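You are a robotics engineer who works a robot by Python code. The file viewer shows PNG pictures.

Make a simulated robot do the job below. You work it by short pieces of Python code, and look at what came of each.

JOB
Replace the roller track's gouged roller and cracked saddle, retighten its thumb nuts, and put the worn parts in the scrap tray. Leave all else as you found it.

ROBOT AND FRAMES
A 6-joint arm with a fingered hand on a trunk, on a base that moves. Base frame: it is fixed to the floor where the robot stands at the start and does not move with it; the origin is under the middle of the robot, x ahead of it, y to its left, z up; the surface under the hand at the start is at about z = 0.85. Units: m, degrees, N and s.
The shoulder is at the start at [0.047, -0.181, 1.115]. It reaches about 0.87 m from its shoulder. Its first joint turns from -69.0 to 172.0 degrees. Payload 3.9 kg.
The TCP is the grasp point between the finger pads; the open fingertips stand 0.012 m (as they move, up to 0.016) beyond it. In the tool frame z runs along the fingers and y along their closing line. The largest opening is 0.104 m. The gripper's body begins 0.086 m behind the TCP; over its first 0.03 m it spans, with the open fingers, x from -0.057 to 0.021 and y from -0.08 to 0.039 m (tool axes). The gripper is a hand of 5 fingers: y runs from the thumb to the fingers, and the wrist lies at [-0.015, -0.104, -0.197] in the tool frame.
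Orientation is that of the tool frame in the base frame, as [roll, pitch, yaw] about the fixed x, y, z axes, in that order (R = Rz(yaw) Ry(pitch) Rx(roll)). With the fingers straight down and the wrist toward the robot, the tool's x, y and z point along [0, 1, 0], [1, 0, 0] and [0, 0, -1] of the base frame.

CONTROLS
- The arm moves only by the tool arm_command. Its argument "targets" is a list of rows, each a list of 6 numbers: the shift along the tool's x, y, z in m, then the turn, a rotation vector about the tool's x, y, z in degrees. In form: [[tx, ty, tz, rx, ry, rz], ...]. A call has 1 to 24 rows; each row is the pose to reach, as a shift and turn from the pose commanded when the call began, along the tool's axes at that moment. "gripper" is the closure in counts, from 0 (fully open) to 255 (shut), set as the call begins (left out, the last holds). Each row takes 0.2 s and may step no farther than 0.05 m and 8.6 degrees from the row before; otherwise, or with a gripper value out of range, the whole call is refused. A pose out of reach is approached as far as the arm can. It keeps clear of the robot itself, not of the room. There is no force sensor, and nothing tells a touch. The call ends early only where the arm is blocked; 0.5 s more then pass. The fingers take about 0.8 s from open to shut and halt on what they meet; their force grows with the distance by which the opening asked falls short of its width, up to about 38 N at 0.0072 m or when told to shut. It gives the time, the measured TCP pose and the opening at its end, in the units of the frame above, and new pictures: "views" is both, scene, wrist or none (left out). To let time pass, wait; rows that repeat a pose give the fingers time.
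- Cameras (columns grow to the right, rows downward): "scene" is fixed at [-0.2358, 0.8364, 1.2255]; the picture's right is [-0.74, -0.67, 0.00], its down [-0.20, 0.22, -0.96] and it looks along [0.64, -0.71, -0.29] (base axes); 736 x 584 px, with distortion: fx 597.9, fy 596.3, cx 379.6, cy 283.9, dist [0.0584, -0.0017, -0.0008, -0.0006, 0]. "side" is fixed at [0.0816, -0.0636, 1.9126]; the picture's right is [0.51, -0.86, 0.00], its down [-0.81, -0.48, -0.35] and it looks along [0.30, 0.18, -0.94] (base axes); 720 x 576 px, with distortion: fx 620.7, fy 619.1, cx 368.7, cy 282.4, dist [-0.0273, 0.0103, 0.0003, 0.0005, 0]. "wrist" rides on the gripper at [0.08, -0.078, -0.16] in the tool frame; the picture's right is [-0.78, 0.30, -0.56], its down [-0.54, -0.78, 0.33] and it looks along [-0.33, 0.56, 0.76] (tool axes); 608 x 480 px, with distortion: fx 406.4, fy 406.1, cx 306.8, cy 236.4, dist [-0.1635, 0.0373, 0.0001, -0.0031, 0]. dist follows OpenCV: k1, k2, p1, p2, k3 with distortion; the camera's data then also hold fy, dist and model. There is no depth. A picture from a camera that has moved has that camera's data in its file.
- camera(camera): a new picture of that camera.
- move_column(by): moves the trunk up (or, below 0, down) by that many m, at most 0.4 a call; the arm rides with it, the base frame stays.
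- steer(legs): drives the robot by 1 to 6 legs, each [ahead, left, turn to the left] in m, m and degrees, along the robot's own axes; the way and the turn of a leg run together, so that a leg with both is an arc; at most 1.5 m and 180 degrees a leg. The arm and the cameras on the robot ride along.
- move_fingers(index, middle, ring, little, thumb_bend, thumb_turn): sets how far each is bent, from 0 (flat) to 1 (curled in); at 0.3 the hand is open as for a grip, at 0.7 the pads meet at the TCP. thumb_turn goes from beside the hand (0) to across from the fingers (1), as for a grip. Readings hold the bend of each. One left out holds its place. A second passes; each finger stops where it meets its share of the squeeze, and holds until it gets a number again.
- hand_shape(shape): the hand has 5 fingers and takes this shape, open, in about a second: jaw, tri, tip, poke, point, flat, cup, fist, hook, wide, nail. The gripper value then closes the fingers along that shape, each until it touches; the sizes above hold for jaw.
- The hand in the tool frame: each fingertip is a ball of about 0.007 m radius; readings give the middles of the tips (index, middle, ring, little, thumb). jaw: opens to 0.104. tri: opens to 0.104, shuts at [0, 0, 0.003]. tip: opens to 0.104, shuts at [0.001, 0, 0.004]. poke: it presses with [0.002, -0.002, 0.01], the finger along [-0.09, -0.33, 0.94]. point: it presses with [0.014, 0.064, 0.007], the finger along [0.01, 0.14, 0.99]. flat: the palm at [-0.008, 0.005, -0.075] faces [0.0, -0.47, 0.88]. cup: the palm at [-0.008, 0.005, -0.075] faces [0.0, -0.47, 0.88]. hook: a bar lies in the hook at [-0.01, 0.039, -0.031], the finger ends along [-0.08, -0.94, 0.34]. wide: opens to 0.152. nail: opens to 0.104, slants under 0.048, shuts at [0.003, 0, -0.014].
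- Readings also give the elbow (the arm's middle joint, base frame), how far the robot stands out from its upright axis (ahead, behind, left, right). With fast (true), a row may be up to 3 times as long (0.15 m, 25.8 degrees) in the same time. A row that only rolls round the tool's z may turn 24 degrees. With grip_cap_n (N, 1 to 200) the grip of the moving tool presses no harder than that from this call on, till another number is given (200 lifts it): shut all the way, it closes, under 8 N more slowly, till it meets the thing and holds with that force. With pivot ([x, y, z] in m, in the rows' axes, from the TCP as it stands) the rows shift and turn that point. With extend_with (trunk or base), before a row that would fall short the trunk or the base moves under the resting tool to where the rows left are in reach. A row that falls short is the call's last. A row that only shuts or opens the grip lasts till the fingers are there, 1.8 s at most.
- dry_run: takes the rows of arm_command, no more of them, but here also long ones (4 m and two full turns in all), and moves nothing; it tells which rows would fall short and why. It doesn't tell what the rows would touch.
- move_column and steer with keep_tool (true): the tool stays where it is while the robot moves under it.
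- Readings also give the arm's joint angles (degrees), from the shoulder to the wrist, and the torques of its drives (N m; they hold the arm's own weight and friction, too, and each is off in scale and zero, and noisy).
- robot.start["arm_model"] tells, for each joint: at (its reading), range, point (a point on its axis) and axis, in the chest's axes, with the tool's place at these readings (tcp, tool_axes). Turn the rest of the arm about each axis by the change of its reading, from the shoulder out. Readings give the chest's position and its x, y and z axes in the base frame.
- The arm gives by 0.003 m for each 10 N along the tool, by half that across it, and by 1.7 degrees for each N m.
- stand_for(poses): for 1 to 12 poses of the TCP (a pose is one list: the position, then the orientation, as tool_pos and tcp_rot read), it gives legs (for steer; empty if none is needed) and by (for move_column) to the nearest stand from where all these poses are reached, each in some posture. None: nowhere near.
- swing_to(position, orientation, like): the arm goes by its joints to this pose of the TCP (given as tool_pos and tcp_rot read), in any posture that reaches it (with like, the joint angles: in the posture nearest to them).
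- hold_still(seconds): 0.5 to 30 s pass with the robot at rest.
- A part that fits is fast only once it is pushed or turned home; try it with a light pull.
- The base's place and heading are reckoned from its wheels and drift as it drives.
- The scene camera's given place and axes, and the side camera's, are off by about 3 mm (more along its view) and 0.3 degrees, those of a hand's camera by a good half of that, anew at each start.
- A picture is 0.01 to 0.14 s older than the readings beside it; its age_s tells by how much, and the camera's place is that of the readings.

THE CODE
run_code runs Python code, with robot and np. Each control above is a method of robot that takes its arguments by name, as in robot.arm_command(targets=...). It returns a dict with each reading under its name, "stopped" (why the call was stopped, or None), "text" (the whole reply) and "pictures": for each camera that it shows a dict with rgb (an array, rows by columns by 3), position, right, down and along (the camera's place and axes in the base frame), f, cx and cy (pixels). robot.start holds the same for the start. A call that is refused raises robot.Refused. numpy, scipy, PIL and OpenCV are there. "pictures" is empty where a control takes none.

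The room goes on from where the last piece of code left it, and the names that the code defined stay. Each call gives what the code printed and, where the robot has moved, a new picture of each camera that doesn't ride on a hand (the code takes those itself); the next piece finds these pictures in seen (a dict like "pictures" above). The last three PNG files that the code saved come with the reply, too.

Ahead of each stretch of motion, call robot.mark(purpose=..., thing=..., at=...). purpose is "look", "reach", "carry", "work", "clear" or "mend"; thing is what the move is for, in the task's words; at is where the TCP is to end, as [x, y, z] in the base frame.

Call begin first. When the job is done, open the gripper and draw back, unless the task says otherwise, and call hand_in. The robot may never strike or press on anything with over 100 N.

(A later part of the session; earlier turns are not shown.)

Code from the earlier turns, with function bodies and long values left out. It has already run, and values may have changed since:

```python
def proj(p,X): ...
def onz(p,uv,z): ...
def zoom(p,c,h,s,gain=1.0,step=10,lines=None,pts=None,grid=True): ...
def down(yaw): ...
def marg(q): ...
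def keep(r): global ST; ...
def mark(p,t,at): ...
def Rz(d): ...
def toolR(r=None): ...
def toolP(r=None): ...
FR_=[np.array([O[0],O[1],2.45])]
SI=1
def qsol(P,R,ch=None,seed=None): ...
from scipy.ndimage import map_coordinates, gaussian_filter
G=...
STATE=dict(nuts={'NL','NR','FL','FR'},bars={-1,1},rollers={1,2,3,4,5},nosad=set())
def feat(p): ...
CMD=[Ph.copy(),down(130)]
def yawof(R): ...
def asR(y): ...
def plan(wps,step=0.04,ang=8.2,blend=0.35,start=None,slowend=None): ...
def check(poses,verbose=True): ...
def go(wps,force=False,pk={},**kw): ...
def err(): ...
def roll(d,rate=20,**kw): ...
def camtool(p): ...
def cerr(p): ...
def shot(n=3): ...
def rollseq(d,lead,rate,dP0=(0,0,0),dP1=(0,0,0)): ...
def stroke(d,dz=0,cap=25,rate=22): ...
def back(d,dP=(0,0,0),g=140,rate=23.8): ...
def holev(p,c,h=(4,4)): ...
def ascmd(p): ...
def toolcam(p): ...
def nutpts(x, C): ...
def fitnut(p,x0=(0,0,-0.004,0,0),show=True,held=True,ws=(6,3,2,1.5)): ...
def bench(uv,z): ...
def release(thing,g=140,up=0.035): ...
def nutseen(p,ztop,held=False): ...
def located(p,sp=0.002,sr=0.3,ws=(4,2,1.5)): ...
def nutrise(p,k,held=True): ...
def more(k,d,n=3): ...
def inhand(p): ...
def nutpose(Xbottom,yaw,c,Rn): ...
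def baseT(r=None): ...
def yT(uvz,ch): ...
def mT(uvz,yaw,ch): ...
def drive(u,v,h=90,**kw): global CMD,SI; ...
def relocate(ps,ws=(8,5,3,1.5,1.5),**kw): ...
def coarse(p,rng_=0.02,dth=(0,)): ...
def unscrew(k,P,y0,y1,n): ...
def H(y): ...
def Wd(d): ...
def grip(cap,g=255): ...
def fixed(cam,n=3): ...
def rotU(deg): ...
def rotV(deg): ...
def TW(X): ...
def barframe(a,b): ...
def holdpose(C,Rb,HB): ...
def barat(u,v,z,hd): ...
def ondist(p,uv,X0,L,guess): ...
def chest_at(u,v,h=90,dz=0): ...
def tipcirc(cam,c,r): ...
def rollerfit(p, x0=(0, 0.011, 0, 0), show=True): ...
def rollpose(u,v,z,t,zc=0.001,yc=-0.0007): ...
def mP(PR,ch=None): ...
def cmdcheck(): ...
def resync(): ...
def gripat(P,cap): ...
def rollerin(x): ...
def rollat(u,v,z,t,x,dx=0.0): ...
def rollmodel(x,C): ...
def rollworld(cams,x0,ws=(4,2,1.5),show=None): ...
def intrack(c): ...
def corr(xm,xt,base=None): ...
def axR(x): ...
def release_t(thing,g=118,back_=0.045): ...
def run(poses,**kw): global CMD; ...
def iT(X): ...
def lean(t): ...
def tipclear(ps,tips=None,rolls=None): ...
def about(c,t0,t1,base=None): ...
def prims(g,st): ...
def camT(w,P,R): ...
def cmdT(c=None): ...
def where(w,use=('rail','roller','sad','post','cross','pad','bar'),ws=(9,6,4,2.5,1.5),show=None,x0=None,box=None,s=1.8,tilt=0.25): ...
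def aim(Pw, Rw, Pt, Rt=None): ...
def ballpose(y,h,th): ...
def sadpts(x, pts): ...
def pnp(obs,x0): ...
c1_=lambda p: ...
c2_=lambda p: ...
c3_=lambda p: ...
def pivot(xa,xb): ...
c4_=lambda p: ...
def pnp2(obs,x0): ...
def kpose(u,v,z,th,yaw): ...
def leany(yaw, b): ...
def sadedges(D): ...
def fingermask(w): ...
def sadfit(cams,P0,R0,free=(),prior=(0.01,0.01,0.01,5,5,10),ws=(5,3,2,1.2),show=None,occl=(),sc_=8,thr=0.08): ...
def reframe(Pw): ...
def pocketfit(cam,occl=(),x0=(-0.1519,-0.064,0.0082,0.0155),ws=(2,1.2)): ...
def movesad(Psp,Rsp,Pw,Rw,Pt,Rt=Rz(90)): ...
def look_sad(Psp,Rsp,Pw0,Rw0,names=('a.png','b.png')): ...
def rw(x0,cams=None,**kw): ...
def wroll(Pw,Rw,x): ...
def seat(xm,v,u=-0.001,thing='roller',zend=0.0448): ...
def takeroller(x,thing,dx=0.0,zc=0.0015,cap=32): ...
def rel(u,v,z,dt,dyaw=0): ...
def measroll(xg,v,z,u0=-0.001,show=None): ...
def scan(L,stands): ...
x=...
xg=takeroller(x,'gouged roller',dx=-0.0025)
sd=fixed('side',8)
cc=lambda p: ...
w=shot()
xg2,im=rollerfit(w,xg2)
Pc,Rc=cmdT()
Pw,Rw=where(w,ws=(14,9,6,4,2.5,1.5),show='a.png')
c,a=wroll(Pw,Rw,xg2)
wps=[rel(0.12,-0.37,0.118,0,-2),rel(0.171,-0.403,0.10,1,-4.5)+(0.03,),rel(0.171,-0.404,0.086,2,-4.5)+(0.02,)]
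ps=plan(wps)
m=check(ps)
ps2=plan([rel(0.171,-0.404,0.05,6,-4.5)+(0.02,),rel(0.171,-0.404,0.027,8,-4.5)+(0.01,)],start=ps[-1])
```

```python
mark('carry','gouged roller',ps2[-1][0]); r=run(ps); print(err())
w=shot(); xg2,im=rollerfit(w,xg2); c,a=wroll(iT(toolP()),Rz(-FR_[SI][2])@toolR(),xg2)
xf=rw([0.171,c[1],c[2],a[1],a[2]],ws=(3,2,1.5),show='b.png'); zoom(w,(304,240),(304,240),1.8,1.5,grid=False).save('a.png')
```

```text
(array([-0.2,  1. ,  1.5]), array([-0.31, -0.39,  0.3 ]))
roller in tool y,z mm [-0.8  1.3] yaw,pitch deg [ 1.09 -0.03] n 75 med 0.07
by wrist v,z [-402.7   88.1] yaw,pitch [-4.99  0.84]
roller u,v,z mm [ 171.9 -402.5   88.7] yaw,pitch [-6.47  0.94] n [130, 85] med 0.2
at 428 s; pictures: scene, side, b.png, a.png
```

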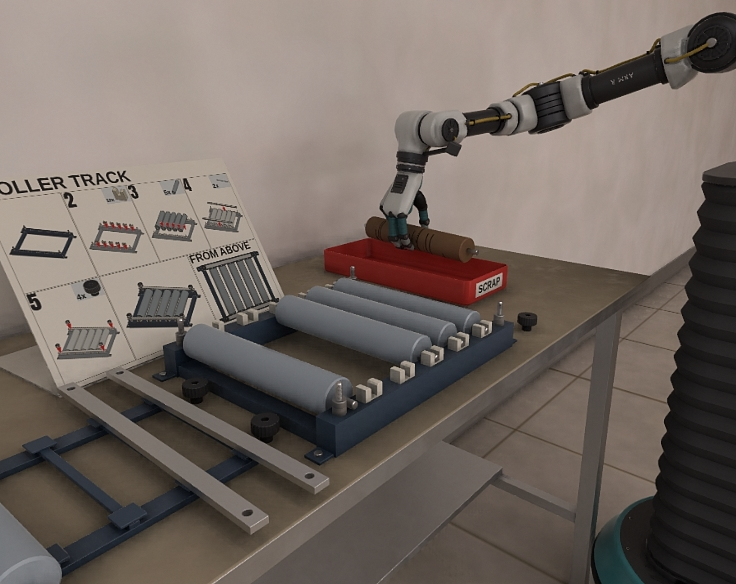

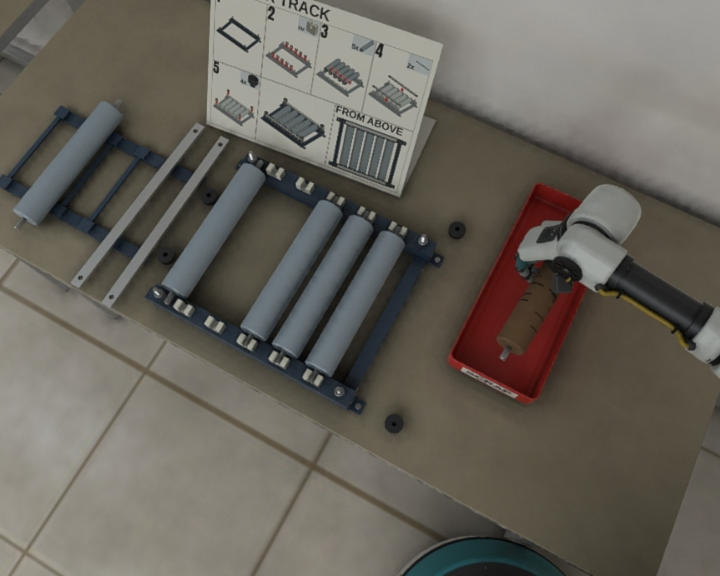

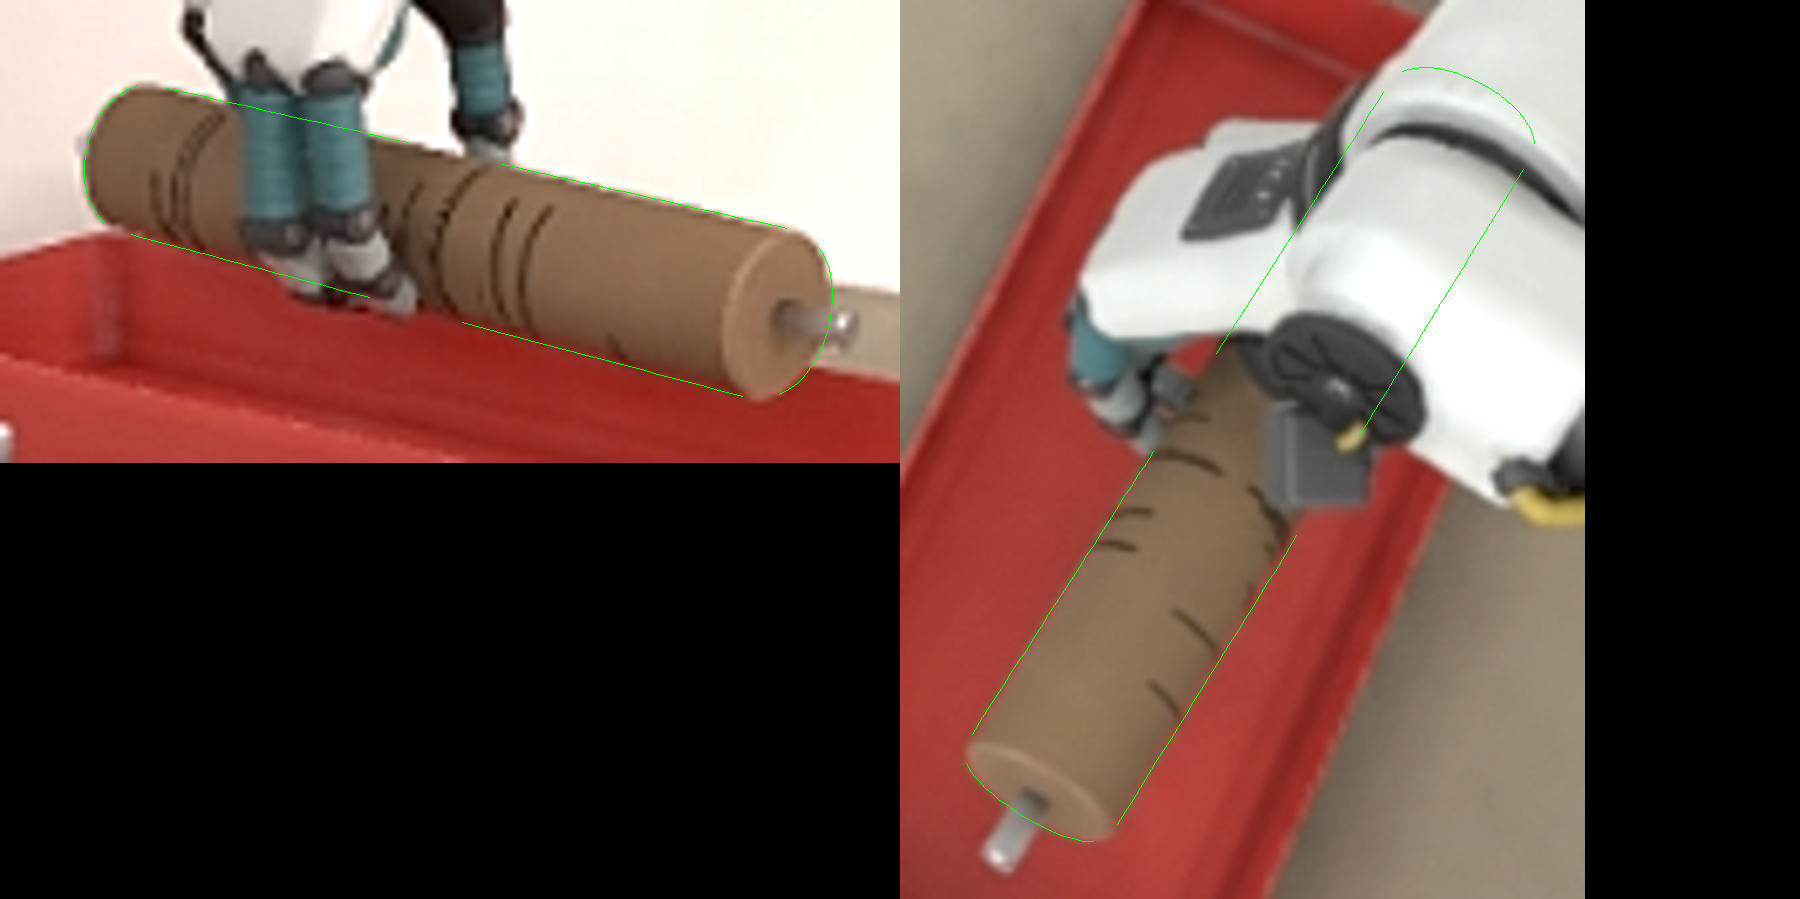

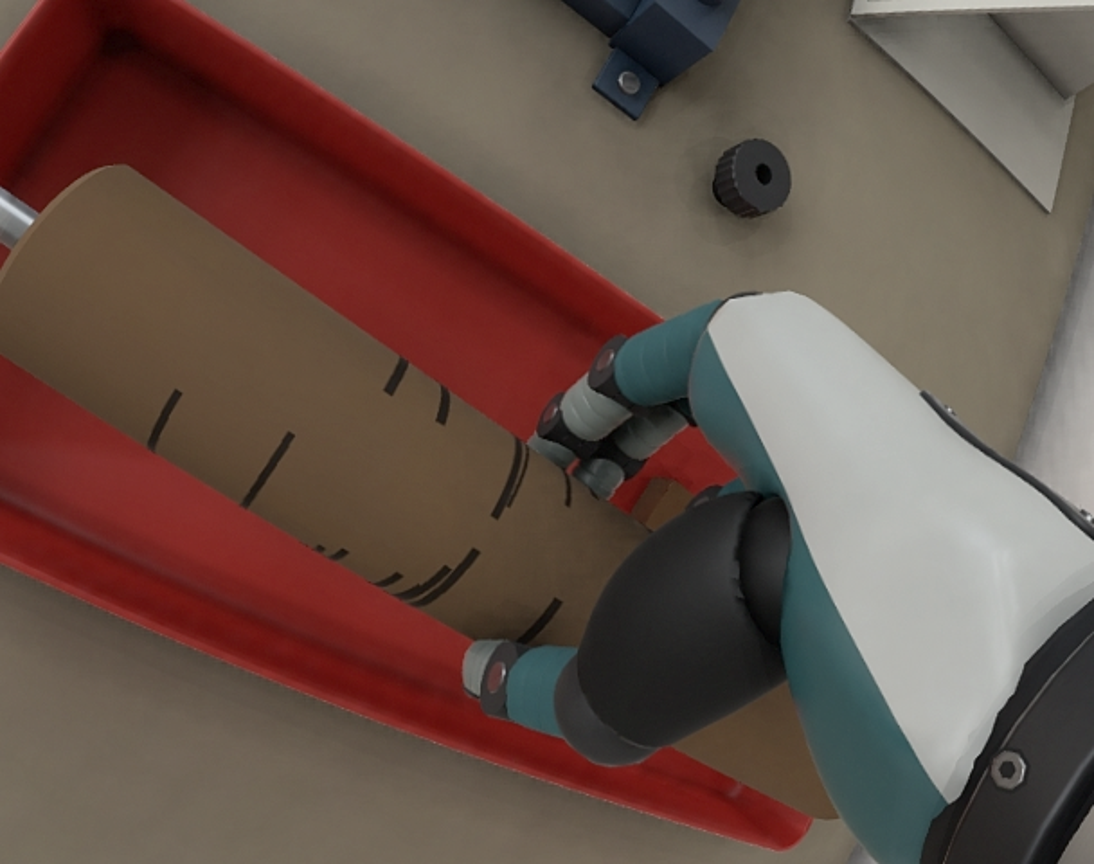

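```python
def lv(PR,dz=-0.001): return PR[0]+[0,0,dz],rotV(0.9)@PR[1]
ps=plan([lv(rel(0.171,-0.405,0.05,6,-4.5))+(0.02,),lv(rel(0.171,-0.405,0.026,8,-4.5))+(0.01,)]); m=check(ps); mark('carry','gouged roller',ps[-1][0])
r=run(ps); print(err(),ST['joint torques']); w=shot(); xg3,im=rollerfit(w,xg2); c,a=wroll(iT(toolP()),Rz(-FR_[SI][2])@toolR(),xg3); zoom(w,(304,240),(304,240),1.8,1.7,grid=False).save('a.png')
```

```text
rows 6 min margin 42.8 at 0 max dq 4.0 lowest elbow [ 0.0229 -0.6996  1.1693]
(array([ 2.2, -1. ,  2.1]), array([-0.54, -0.56,  0.31])) [6.0, 12.02, -0.47, 2.77, -0.67, 0.46, 0.23]
roller in tool y,z mm [-1.2  0.8] yaw,pitch deg [0.62 0.11] n 75 med 0.08
by wrist v,z [-405.9   28.4] yaw,pitch [-4.55  0.02]
at 430 s; pictures: scene, side, a.png
```

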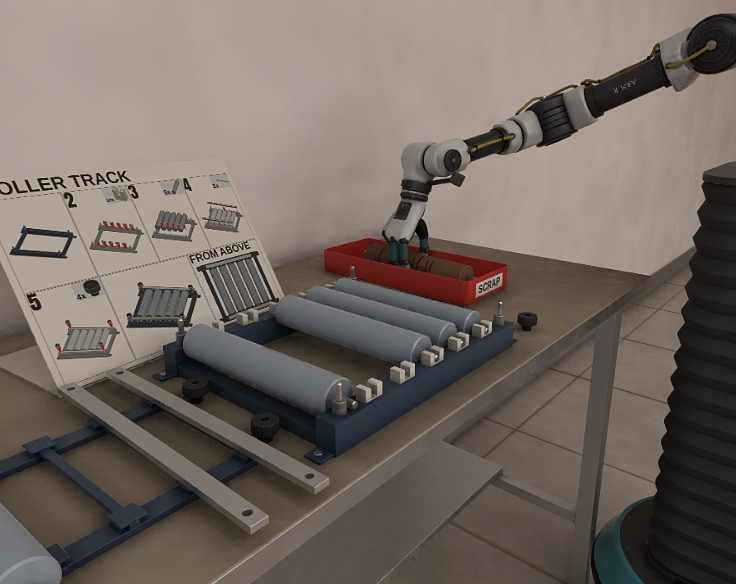

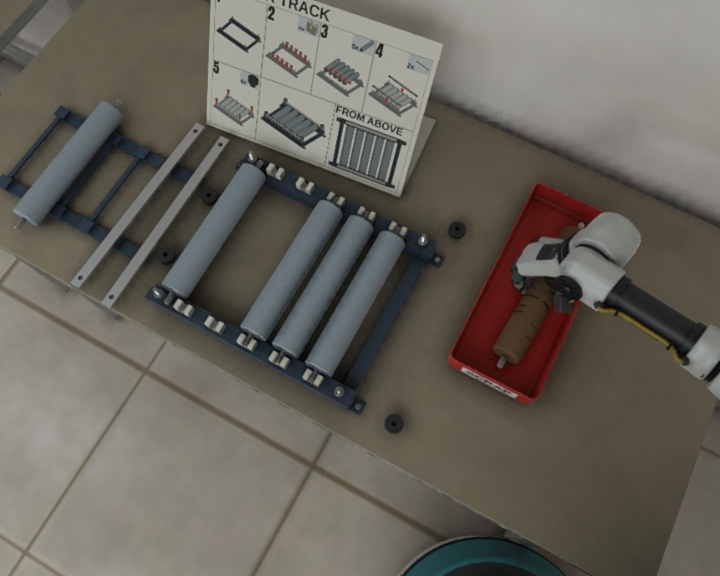

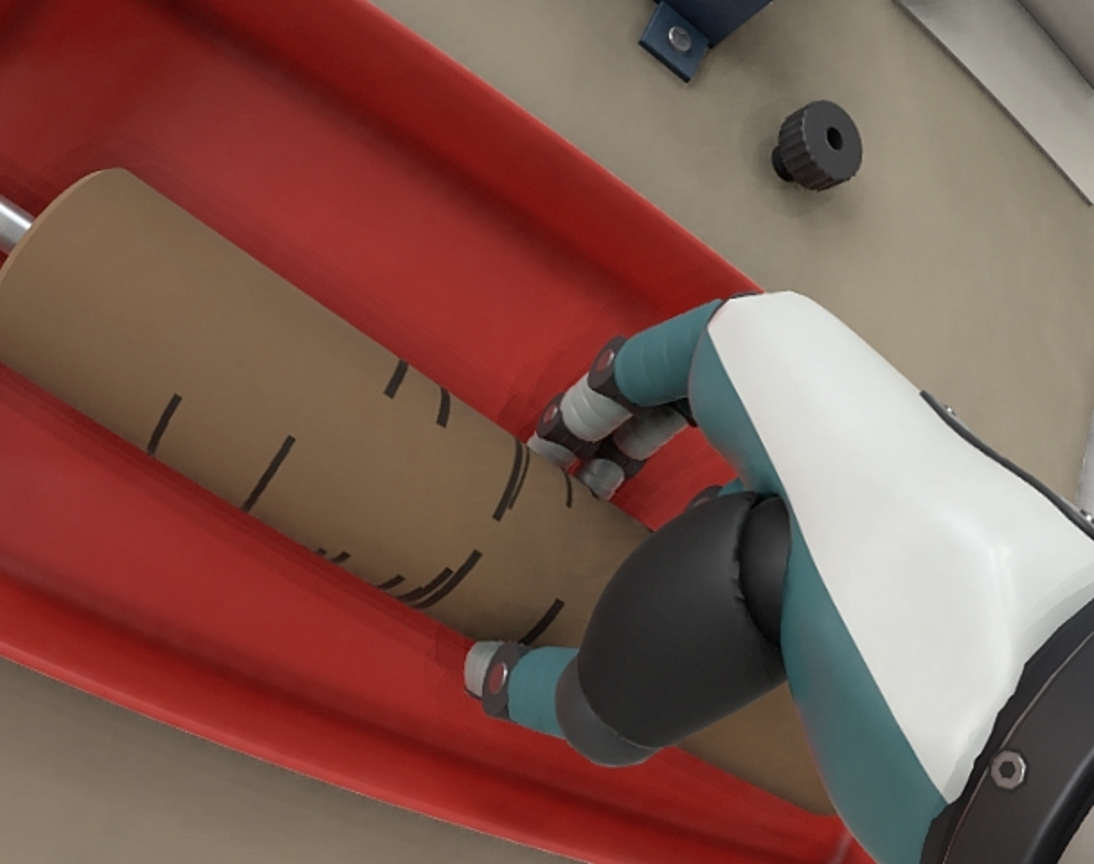

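```python
zt=CMD[1][:,2].copy(); Pa=CMD[0].copy(); mark('clear','gouged roller',Pa-zt*0.05)
r=run([(Pa-zt*s,CMD[1]) for s in (0.0003,0.001,0.010,0.028)],gripper=120)
dv=-0.13-baseT()[1]
wps=[(TW([0.168,-0.380,0.092]),Rz(-4)@lean(-22),0.03),(TW([0.11,-0.30,0.118]),lean(-16)),(TW([-0.0065,0.485-dv,0.118]),lean(10))]
ps=plan(wps); m=check(ps); print(dv)
mark('reach','spare roller',TW([-0.0065,0.495,0.034]))
if m>5:
    r=run(ps); sd=fixed('side',3); zoom(sd,(533,293),(100,125),3.6,1.8,grid=False).save('b.png')
    r=drive(-0.46,-0.13,90); resync()
    w=shot(); Pw,Rw=where(w,use=('pad','roller','rail','cross'),ws=(16,12,9,6,4,2.5,1.5),show='a.png')
```

```text
rows 11 min margin 34.1 at 4 max dq 6.0 lowest elbow [-0.1148 -0.5362  1.0909]
0.6002223501055121
leg [ 0.6   -0.001 -0.298]
{} None base [-0.4581 -0.117  89.5976] err (array([-4.2,  4.6, -2.9]), array([-0.68, -0.34,  0.6 ]))
true command - my record (mm) [-5.1  4.2 -2.6]  reading - record [-4.2  4.6 -2.9]
tool in track mm [ -2.2 500.  116.2] minus command [-4.1  7.5 -1.8] rot-cmd [-0.81 -0.69  0.35] minus reading [-5.   7.2  1.1] n 145 med 0.21
at 439 s; pictures: scene, side, b.png, a.png
```

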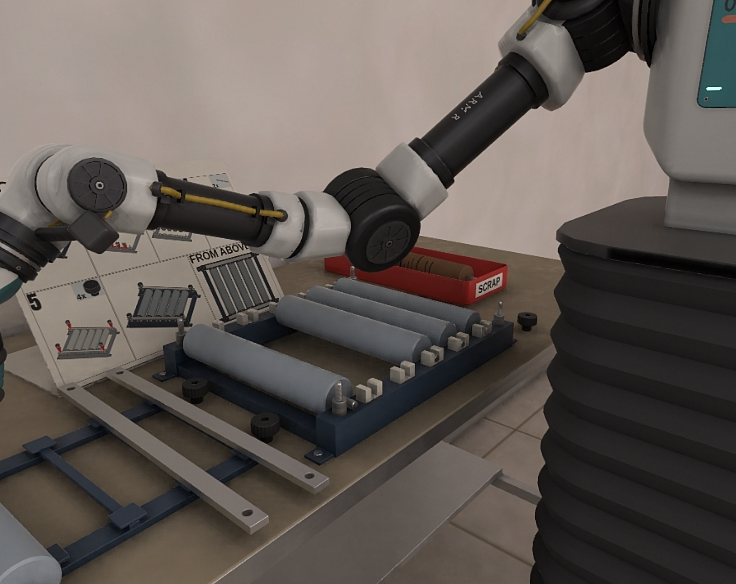

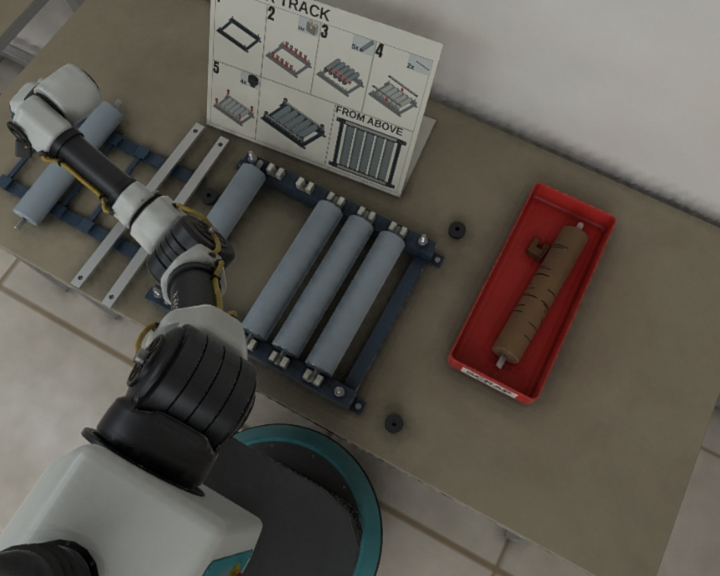

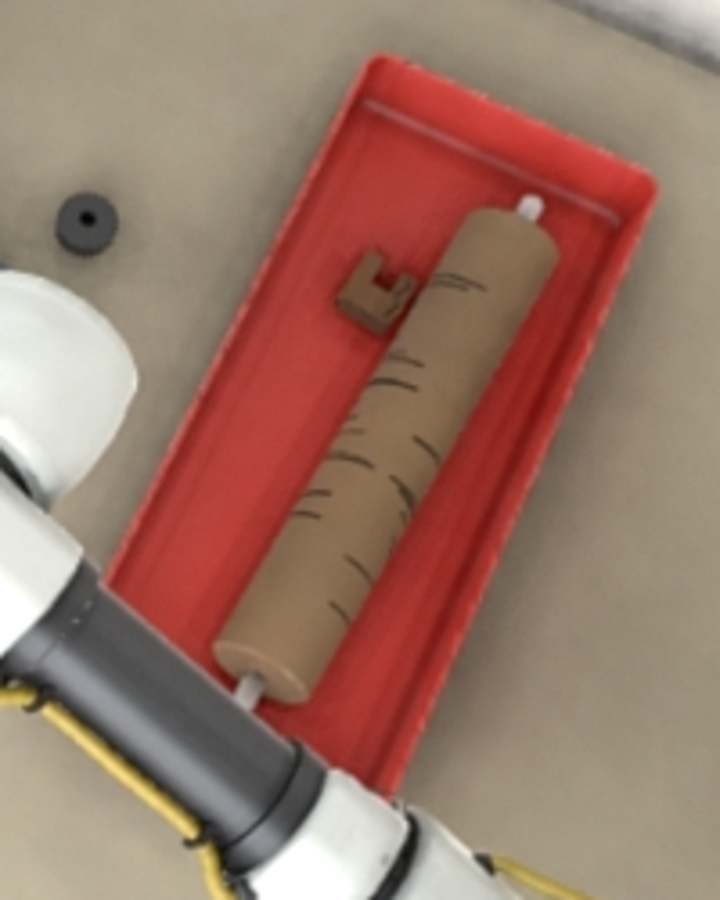

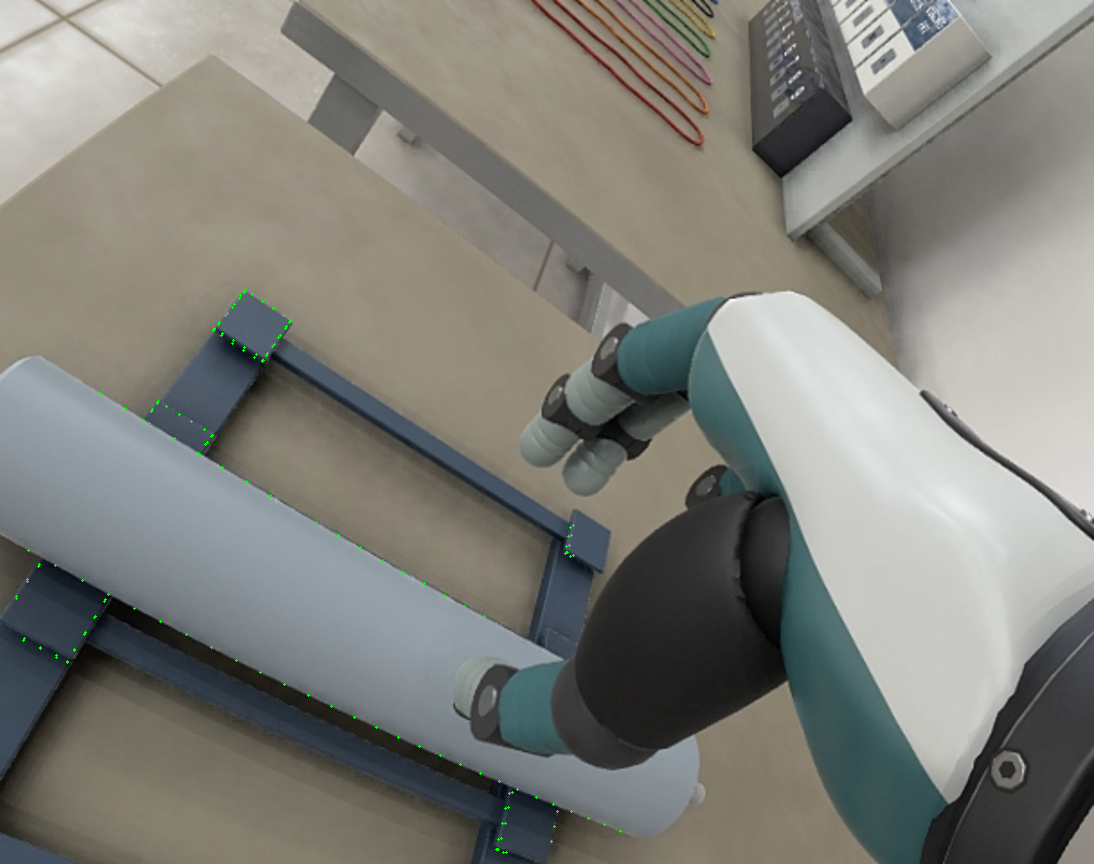

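```python
reframe(Pw); STATE['spare']=set(); xsp=rw([G['su'],G['sv'],G['sz'],0,0],cams=[fixed('side',6)],ws=(2,1.5,1)); STATE['spare']={0}
Rs_=lean(4); Ps_=TW([G['su']+0.0035,G['sv'],G['sz']+0.0015])-Rs_@[0,-0.001,0.0015]; pre=Ps_-0.032*Rs_[:,2]
mark('reach','spare roller',Ps_); r=go([(pre,Rs_,0.025)]); print(err())
w=shot(); x,im=rollerfit(w,(-0.001,0.033,0,0)); im.save('a.png'); Pw,Rw=where(w,use=('pad','roller','rail','cross')); wroll(Pw,Rw,x)
```

```text
roller u,v,z mm [ -8.  497.2  29.8] yaw,pitch [ 1.32 -1.63] n [126] med 0.11
rows 4 min margin 49.9 at 3 max dq 4.0 lowest elbow [-0.1142  0.0809  1.0892]
(array([-1.1,  0.1, -3.7]), array([-0.78, -0.35,  0.6 ]))
roller in tool y,z mm [-0.3 31.6] yaw,pitch deg [ 0.56 -0.25] n 80 med 0.05
tool in track mm [ -4.4 492.8  65.3] minus command [-1.4 -1.  -2.1] rot-cmd [-0.87 -0.87  0.01] minus reading [-0.3 -1.2  1.6] n 135 med 0.33
by wrist v,z [494.2  33.8] yaw,pitch [-0.53  0.59]
at 440 s; pictures: scene, side, a.png
```

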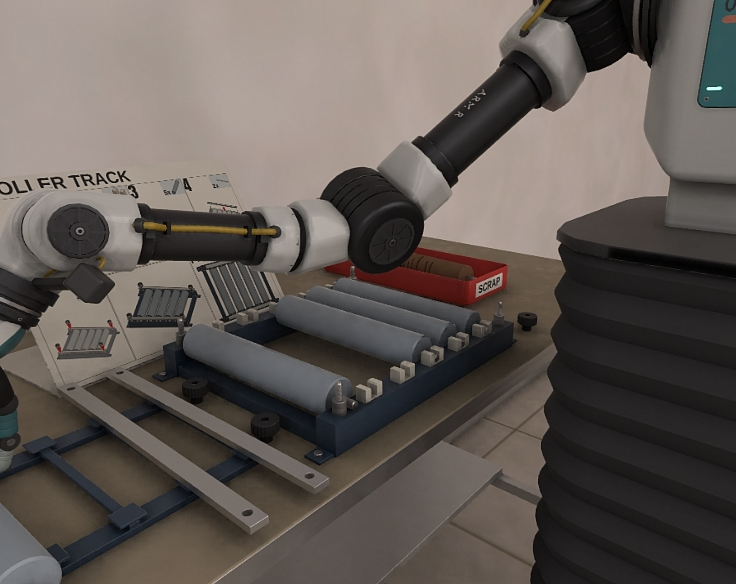

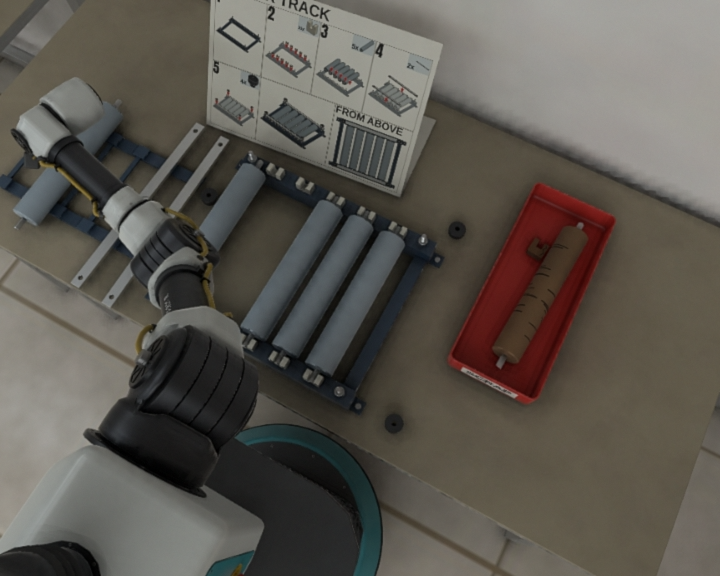

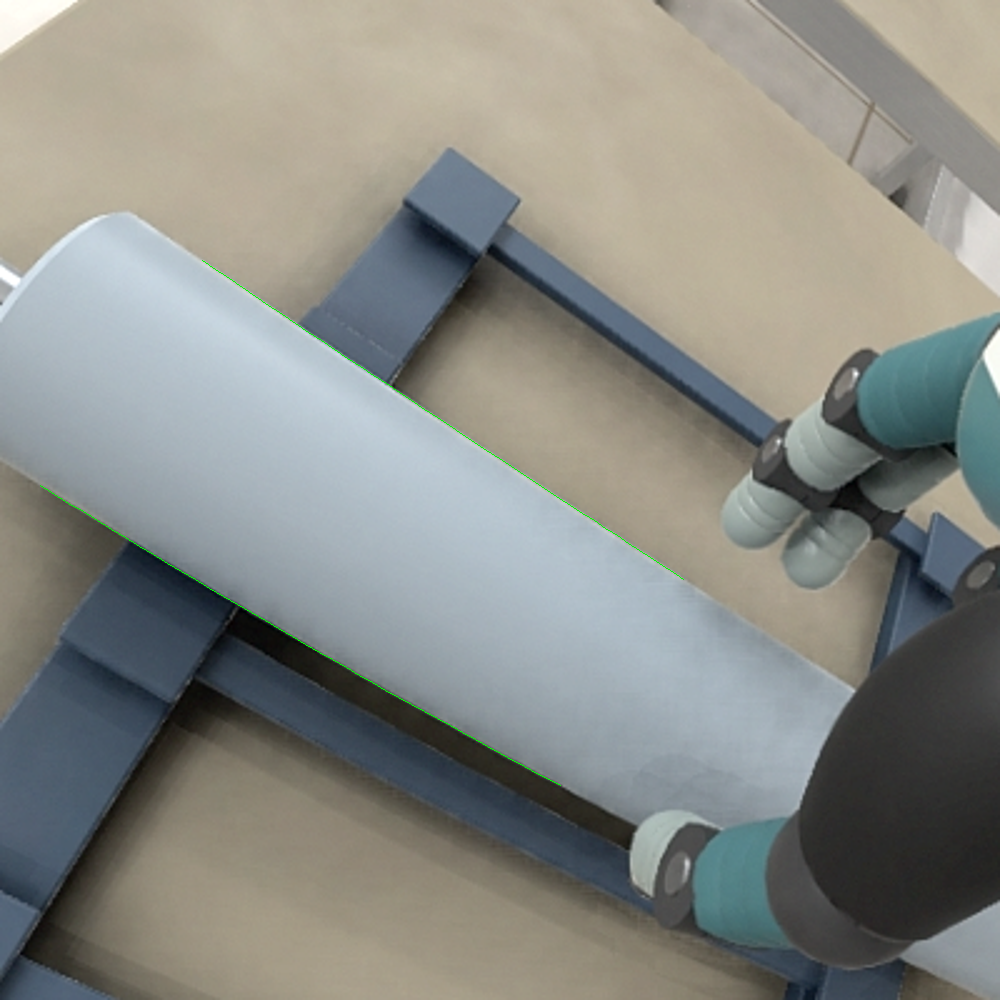

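```python
def rollend(w,x,e0=0.135,show=None):
    q=toolcam(w); C=q['position']; c,a=rollerin(x); e=C-c; e-=(e@a)*a; e/=np.linalg.norm(e); f=np.cross(a,e); t=np.linspace(-1.3,1.3,60)[:,None]; r=G['rr']
    ring=r*(np.cos(t)*e+np.sin(t)*f); Tn=-np.sin(t)*e+np.cos(t)*f; best=[]
    for s in np.arange(e0-0.012,e0+0.012,0.00025):
        X=c+s*a+ring; uv=proj(q,X); k=(uv[:,0]>4)&(uv[:,1]>4); tt=proj(q,X+1e-4*Tn)-uv; tt/=np.linalg.norm(tt,axis=1,keepdims=True); nr=np.stack([-tt[:,1],tt[:,0]],1)
        g=np.sqrt(sum((map_coordinates(F,(uv+0.6*nr)[k].T[::-1],order=1)-map_coordinates(F,(uv-0.6*nr)[k].T[::-1],order=1))**2 for F in feat(w))); best.append((np.median(g) if k.sum()>8 else 0,s))
    b=max(best); print('near end at tool x',round(b[1]*1e3,1),round(b[0],2))
    if show: zoom(q,(50,120),(50,70),7,1.5,grid=False,lines=[c+b[1]*a+ring]).save(show)
    return b[1]
e=rollend(w,x,0.138,'a.png')
```

```text
near end at tool x 141.3 1.56
at 440 s; pictures: a.png
```

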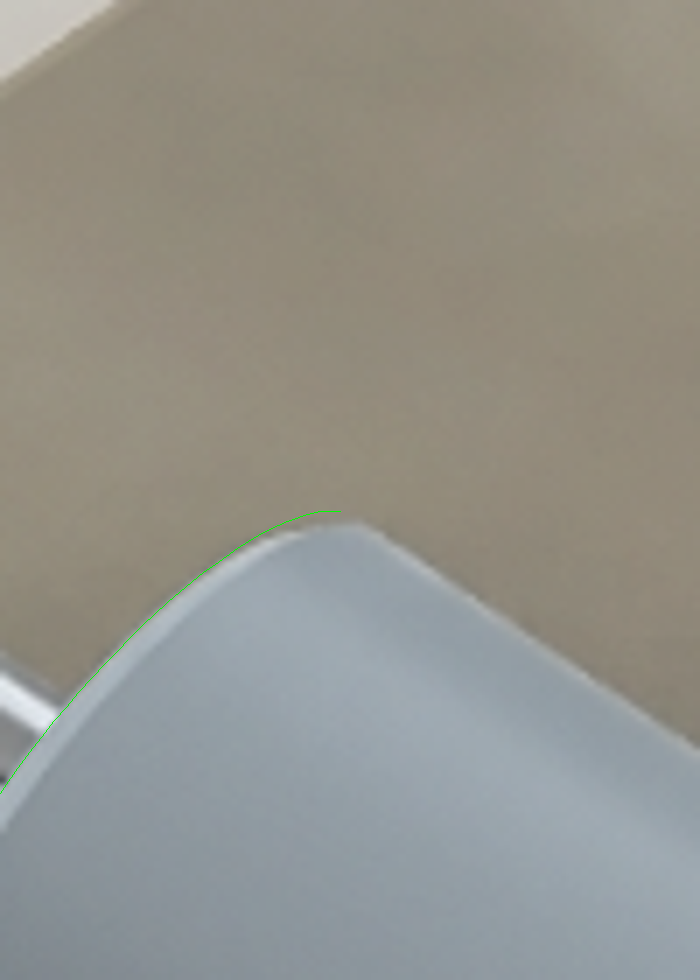

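```python
xg=takeroller(x,'spare roller',dx=0.0058); STATE['spare']=set()
print('slot 2 / roller 1');
for t in (-24,-30):
    scan([([0,0.064,0.046],t),([0,0.064,0.075],t),([0,0.075,0.105],t),([0,0.12,0.118],t),([0,0.128,0.075],t),([0,0.158,0.045],-24)],[(-0.46,v) for v in (-0.335,-0.32,-0.305,-0.29)])
print('bars and nuts')
for vr in (-0.335,-0.32,-0.305,-0.29):
    ch=chest_at(-0.46,vr,90,0); out=[]
    for X,y in [([0.018,0.266,0.025],180),([-0.046,0.332,0.025],180),([-0.046,0.332,0.07],180),([-0.152,0.032,0.064],270),([-0.152,0.032,0.10],270),([0.152,0.032,0.064],90),([0.152,0.032,0.10],90)]:
        q=qsol(TW(X),down(H(y)),ch)[0]; out.append(None if np.isnan(q).any() else (int(marg(q)),int(q[3]),int(q[5])))
    print(vr,out,'NL',yT(np.array([-0.152,0.178,0.088]),ch),'FL',yT(np.array([0.152,0.178,0.088]),ch))
```

```text
(array([ 1.1, -1.7, -3.3]), array([-0.78, -0.35,  0.7 ])) 0.0373
roller in tool y,z mm [-0.5  2.2] yaw,pitch deg [ 0.56 -0.34] n 75 med 0.06
slot 2 / roller 1
-0.46 -0.335 [(25, 93, -89), (22, 96, -92), (18, 97, -96), (14, 85, -100), (20, 79, -94), (26, 64, -88)]
-0.46 -0.32 [(27, 96, -87), (25, 100, -89), (20, 100, -94), (14, 90, -100), (19, 83, -95), (25, 70, -89)]
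-0.46 -0.305 [(29, 100, -85), (28, 103, -86), (24, 104, -90), (15, 94, -99), (20, 87, -94), (24, 75, -90)]
-0.46 -0.29 [(33, 103, -81), (33, 107, -81), (29, 107, -85), (17, 98, -97), (20, 91, -94), (23, 79, -91)]
-0.46 -0.335 [(18, 87, -96), (14, 90, -100), (10, 90, -104), (8, 78, -106), (15, 71, -99), (26, 64, -88)]
-0.46 -0.32 [(18, 91, -96), (15, 94, -99), (11, 95, -103), (8, 83, -106), (14, 76, -100), (25, 70, -89)]
-0.46 -0.305 [(20, 95, -94), (17, 98, -97), (13, 98, -101), (8, 87, -106), (13, 81, -101), (24, 75, -90)]
-0.46 -0.29 [(22, 98, -92), (20, 102, -94), (16, 102, -98), (8, 92, -106), (13, 85, -101), (23, 79, -91)]
bars and nuts
-0.335 [(42, 44, -55), None, (28, 30, -53), (16, 105, -98), (16, 109, -98), (25, 86, -89), (20, 91, -94)] NL 70..270 FL 75..195
-0.32 [(50, 52, -57), (25, 27, -47), (41, 43, -58), (19, 109, -95), (20, 112, -94), (25, 90, -89), (21, 95, -93)] NL 75..270 FL 70..200
-0.305 [(52, 58, -58), (39, 41, -53), (42, 51, -61), (23, 111, -91), (25, 115, -89), (26, 94, -88), (24, 99, -90)] NL 75..270 FL 60..205
-0.29 [(53, 64, -59), (42, 49, -56), (43, 58, -64), (27, 114, -87), (25, 118, -83), (28, 97, -86), (31, 103, -83)] NL 80..270 FL 55..210
at 442 s; pictures: scene, side
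```

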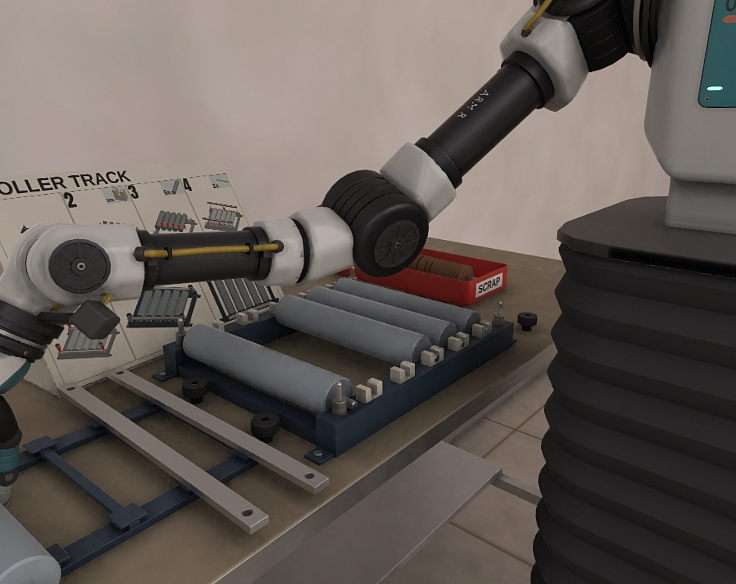

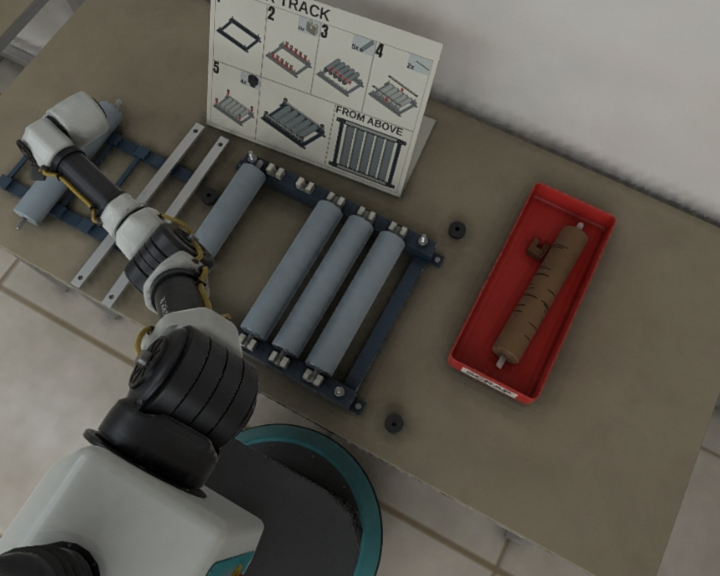

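```python
dv=-0.295-baseT()[1]; print(dv)
GR=(CMD[0].copy(),CMD[1].copy()); cg=CMD[0]+CMD[1]@[0,xg[0],xg[1]]; c0T=np.array([-0.0102,0.4945,0.0325])
mark('carry','spare roller',TW([0,0.064,0.046]))
wps=[rel(-0.010,0.494,0.062,0)+(0.013,),rel(-0.005,0.44,0.115,-8)+(0.035,),rel(0,0.080-dv,0.122,-28)]
ps=plan(wps); m=check(ps)
if m>5:
    r=run(ps); w=shot(); xg2,im=rollerfit(w,xg); e=rollend(w,xg2)
    r=drive(-0.46,-0.295,90); resync(); w=shot(); xg2,im=rollerfit(w,xg2); Pc,Rc=cmdT()
    STATE['extra']={(-0.003,0.158,0.045),(0,Pc[1],Pc[2])}; Pw,Rw=where(w,ws=(16,12,9,6,4,2.5,1.5),show='a.png'); STATE['extra']={(-0.003,0.158,0.045)}; c,a=wroll(Pw,Rw,xg2)
    xf=rw([Pw[0],c[1],c[2],a[1],a[2]],ws=(3,2,1.5),show='b.png')
```

```text
-0.18073741131685242
rows 11 min margin 22.6 at 8 max dq 8.0 lowest elbow [-0.0756  0.033   1.0876]
roller in tool y,z mm [-0.6  2.4] yaw,pitch deg [ 0.77 -0.11] n 76 med 0.05
near end at tool x 134.5 1.49
leg [-0.181  0.002  0.402]
{} None base [-0.4607 -0.2903 89.9976] err (array([ 6.9, -4.7, -1. ]), array([-0.78, -0.36,  0.7 ]))
true command - my record (mm) [ 6.4 -3.6 -1.7]  reading - record [ 6.9 -4.7 -1. ]
roller in tool y,z mm [-0.5  2.4] yaw,pitch deg [ 0.44 -0.15] n 75 med 0.06
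tool in track mm [  1.2  83.2 126.3] minus command [ 5.9 -7.7 -0.2] rot-cmd [-0.57 -0.32  0.69] minus reading [ 5.4 -6.5  0.7] n 209 med 0.29
by wrist v,z [ 81.7 124.3] yaw,pitch [0.62 0.36]
roller u,v,z mm [  1.4  81.7 124. ] yaw,pitch [0.63 0.51] n [107, 122] med 0.25
at 447 s; pictures: scene, side, a.png, b.png
```

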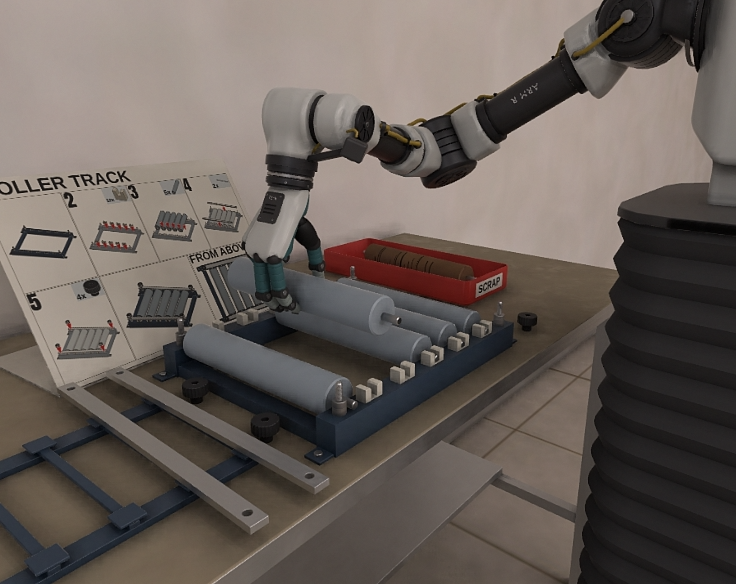

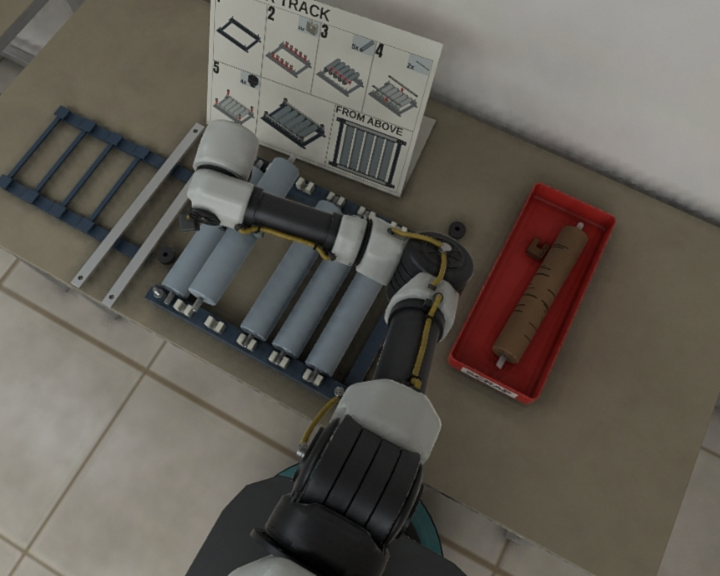

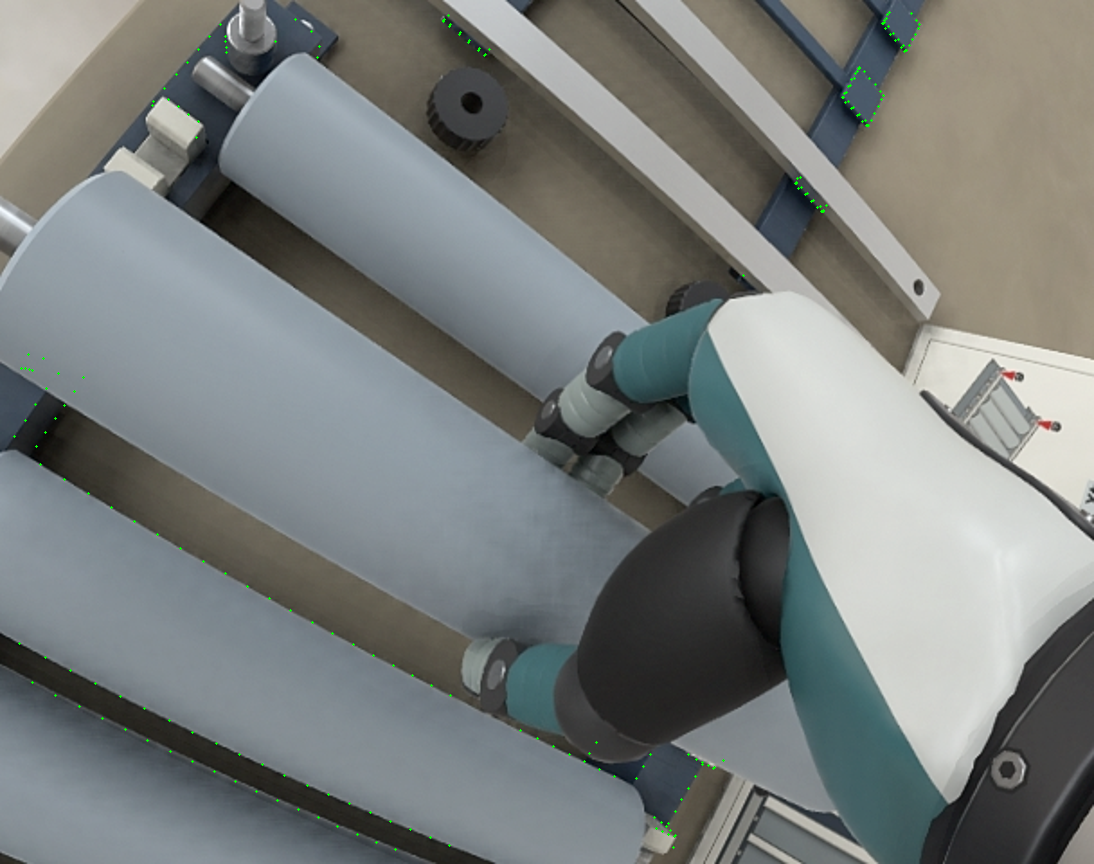

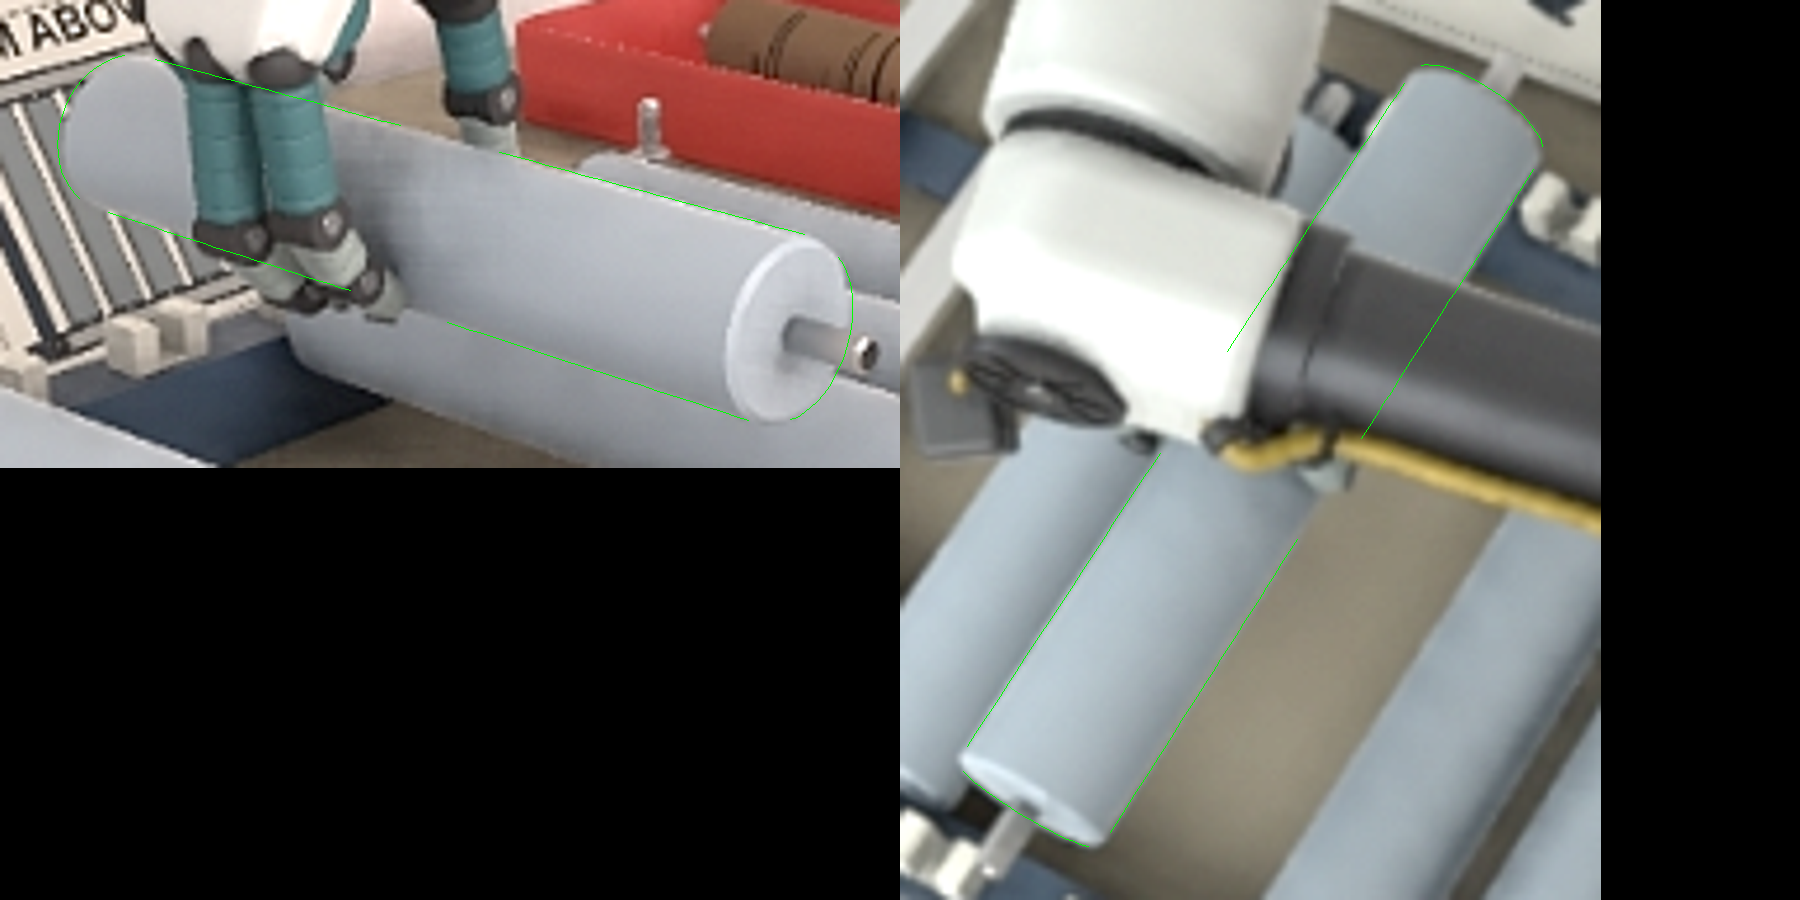

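```python
reframe(Pw); xm=np.array([xf[0],c[1],c[2],(a[1]+xf[3])/2,(a[2]+xf[4])/2])
Pt,Rt=corr(xm,np.array([-0.0006,0.0642,0.068,0,0])); mark('carry','spare roller',Pt-[0,0,0.022])
r=go([(Pt+[0,0,0.025],Rt,0.025),(Pt,Rt,0.015)]); xg2,xm,xf=measroll(xg2,0.064,0.068,show='b.png')
if abs(np.degrees(xm[3]))<0.9 and abs(xm[1]-0.064)<0.004 and abs(xm[0])<0.004:
    xm[1:]=0.6*xm[1:]+0.4*xf[1:]; r=seat(xm,0.0642,u=-0.0006,thing='spare roller'); xg2,xm,xf=measroll(xg2,0.064,0.046,show='a.png')
```

```text
rows 5 min margin 26.1 at 0 max dq 4.0 lowest elbow [-0.0051 -0.2638  1.1246]
roller in tool y,z mm [-0.5  2.6] yaw,pitch deg [-0.36 -1.28] n 75 med 0.06
tool in track mm [ 1.5 66.5 69.6] minus command [ 2.3  0.8 -0.6] rot-cmd [-0.54 -0.74  0.87] minus reading [-1.1  2.1 -0.2] n 149 med 0.26
by wrist v,z [65.  67.4] yaw,pitch [ 0.44 -1.01]
roller u,v,z mm [ 0.7 65.1 67.5] yaw,pitch [ 0.5  -1.17] n [95, 96] med 0.15
(array([ 0.4, -0.8, -0.1]), array([-0.69, -0.5 ,  0.68]))
roller in tool y,z mm [-0.6  2.4] yaw,pitch deg [-0.41 -1.11] n 75 med 0.04
tool in track mm [-2.1 65.2 47.7] minus command [-0.   0.4  0.2] rot-cmd [-0.72 -0.48  0.65] minus reading [-0.4  1.2  0.3] n 115 med 0.24
by wrist v,z [63.7 45.8] yaw,pitch [-0.12 -0.06]
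roller u,v,z mm [-2.6 63.5 46. ] yaw,pitch [-0.04 -0.05] n [95, 102] med 0.18
at 450 s; pictures: scene, side, b.png, a.png
```

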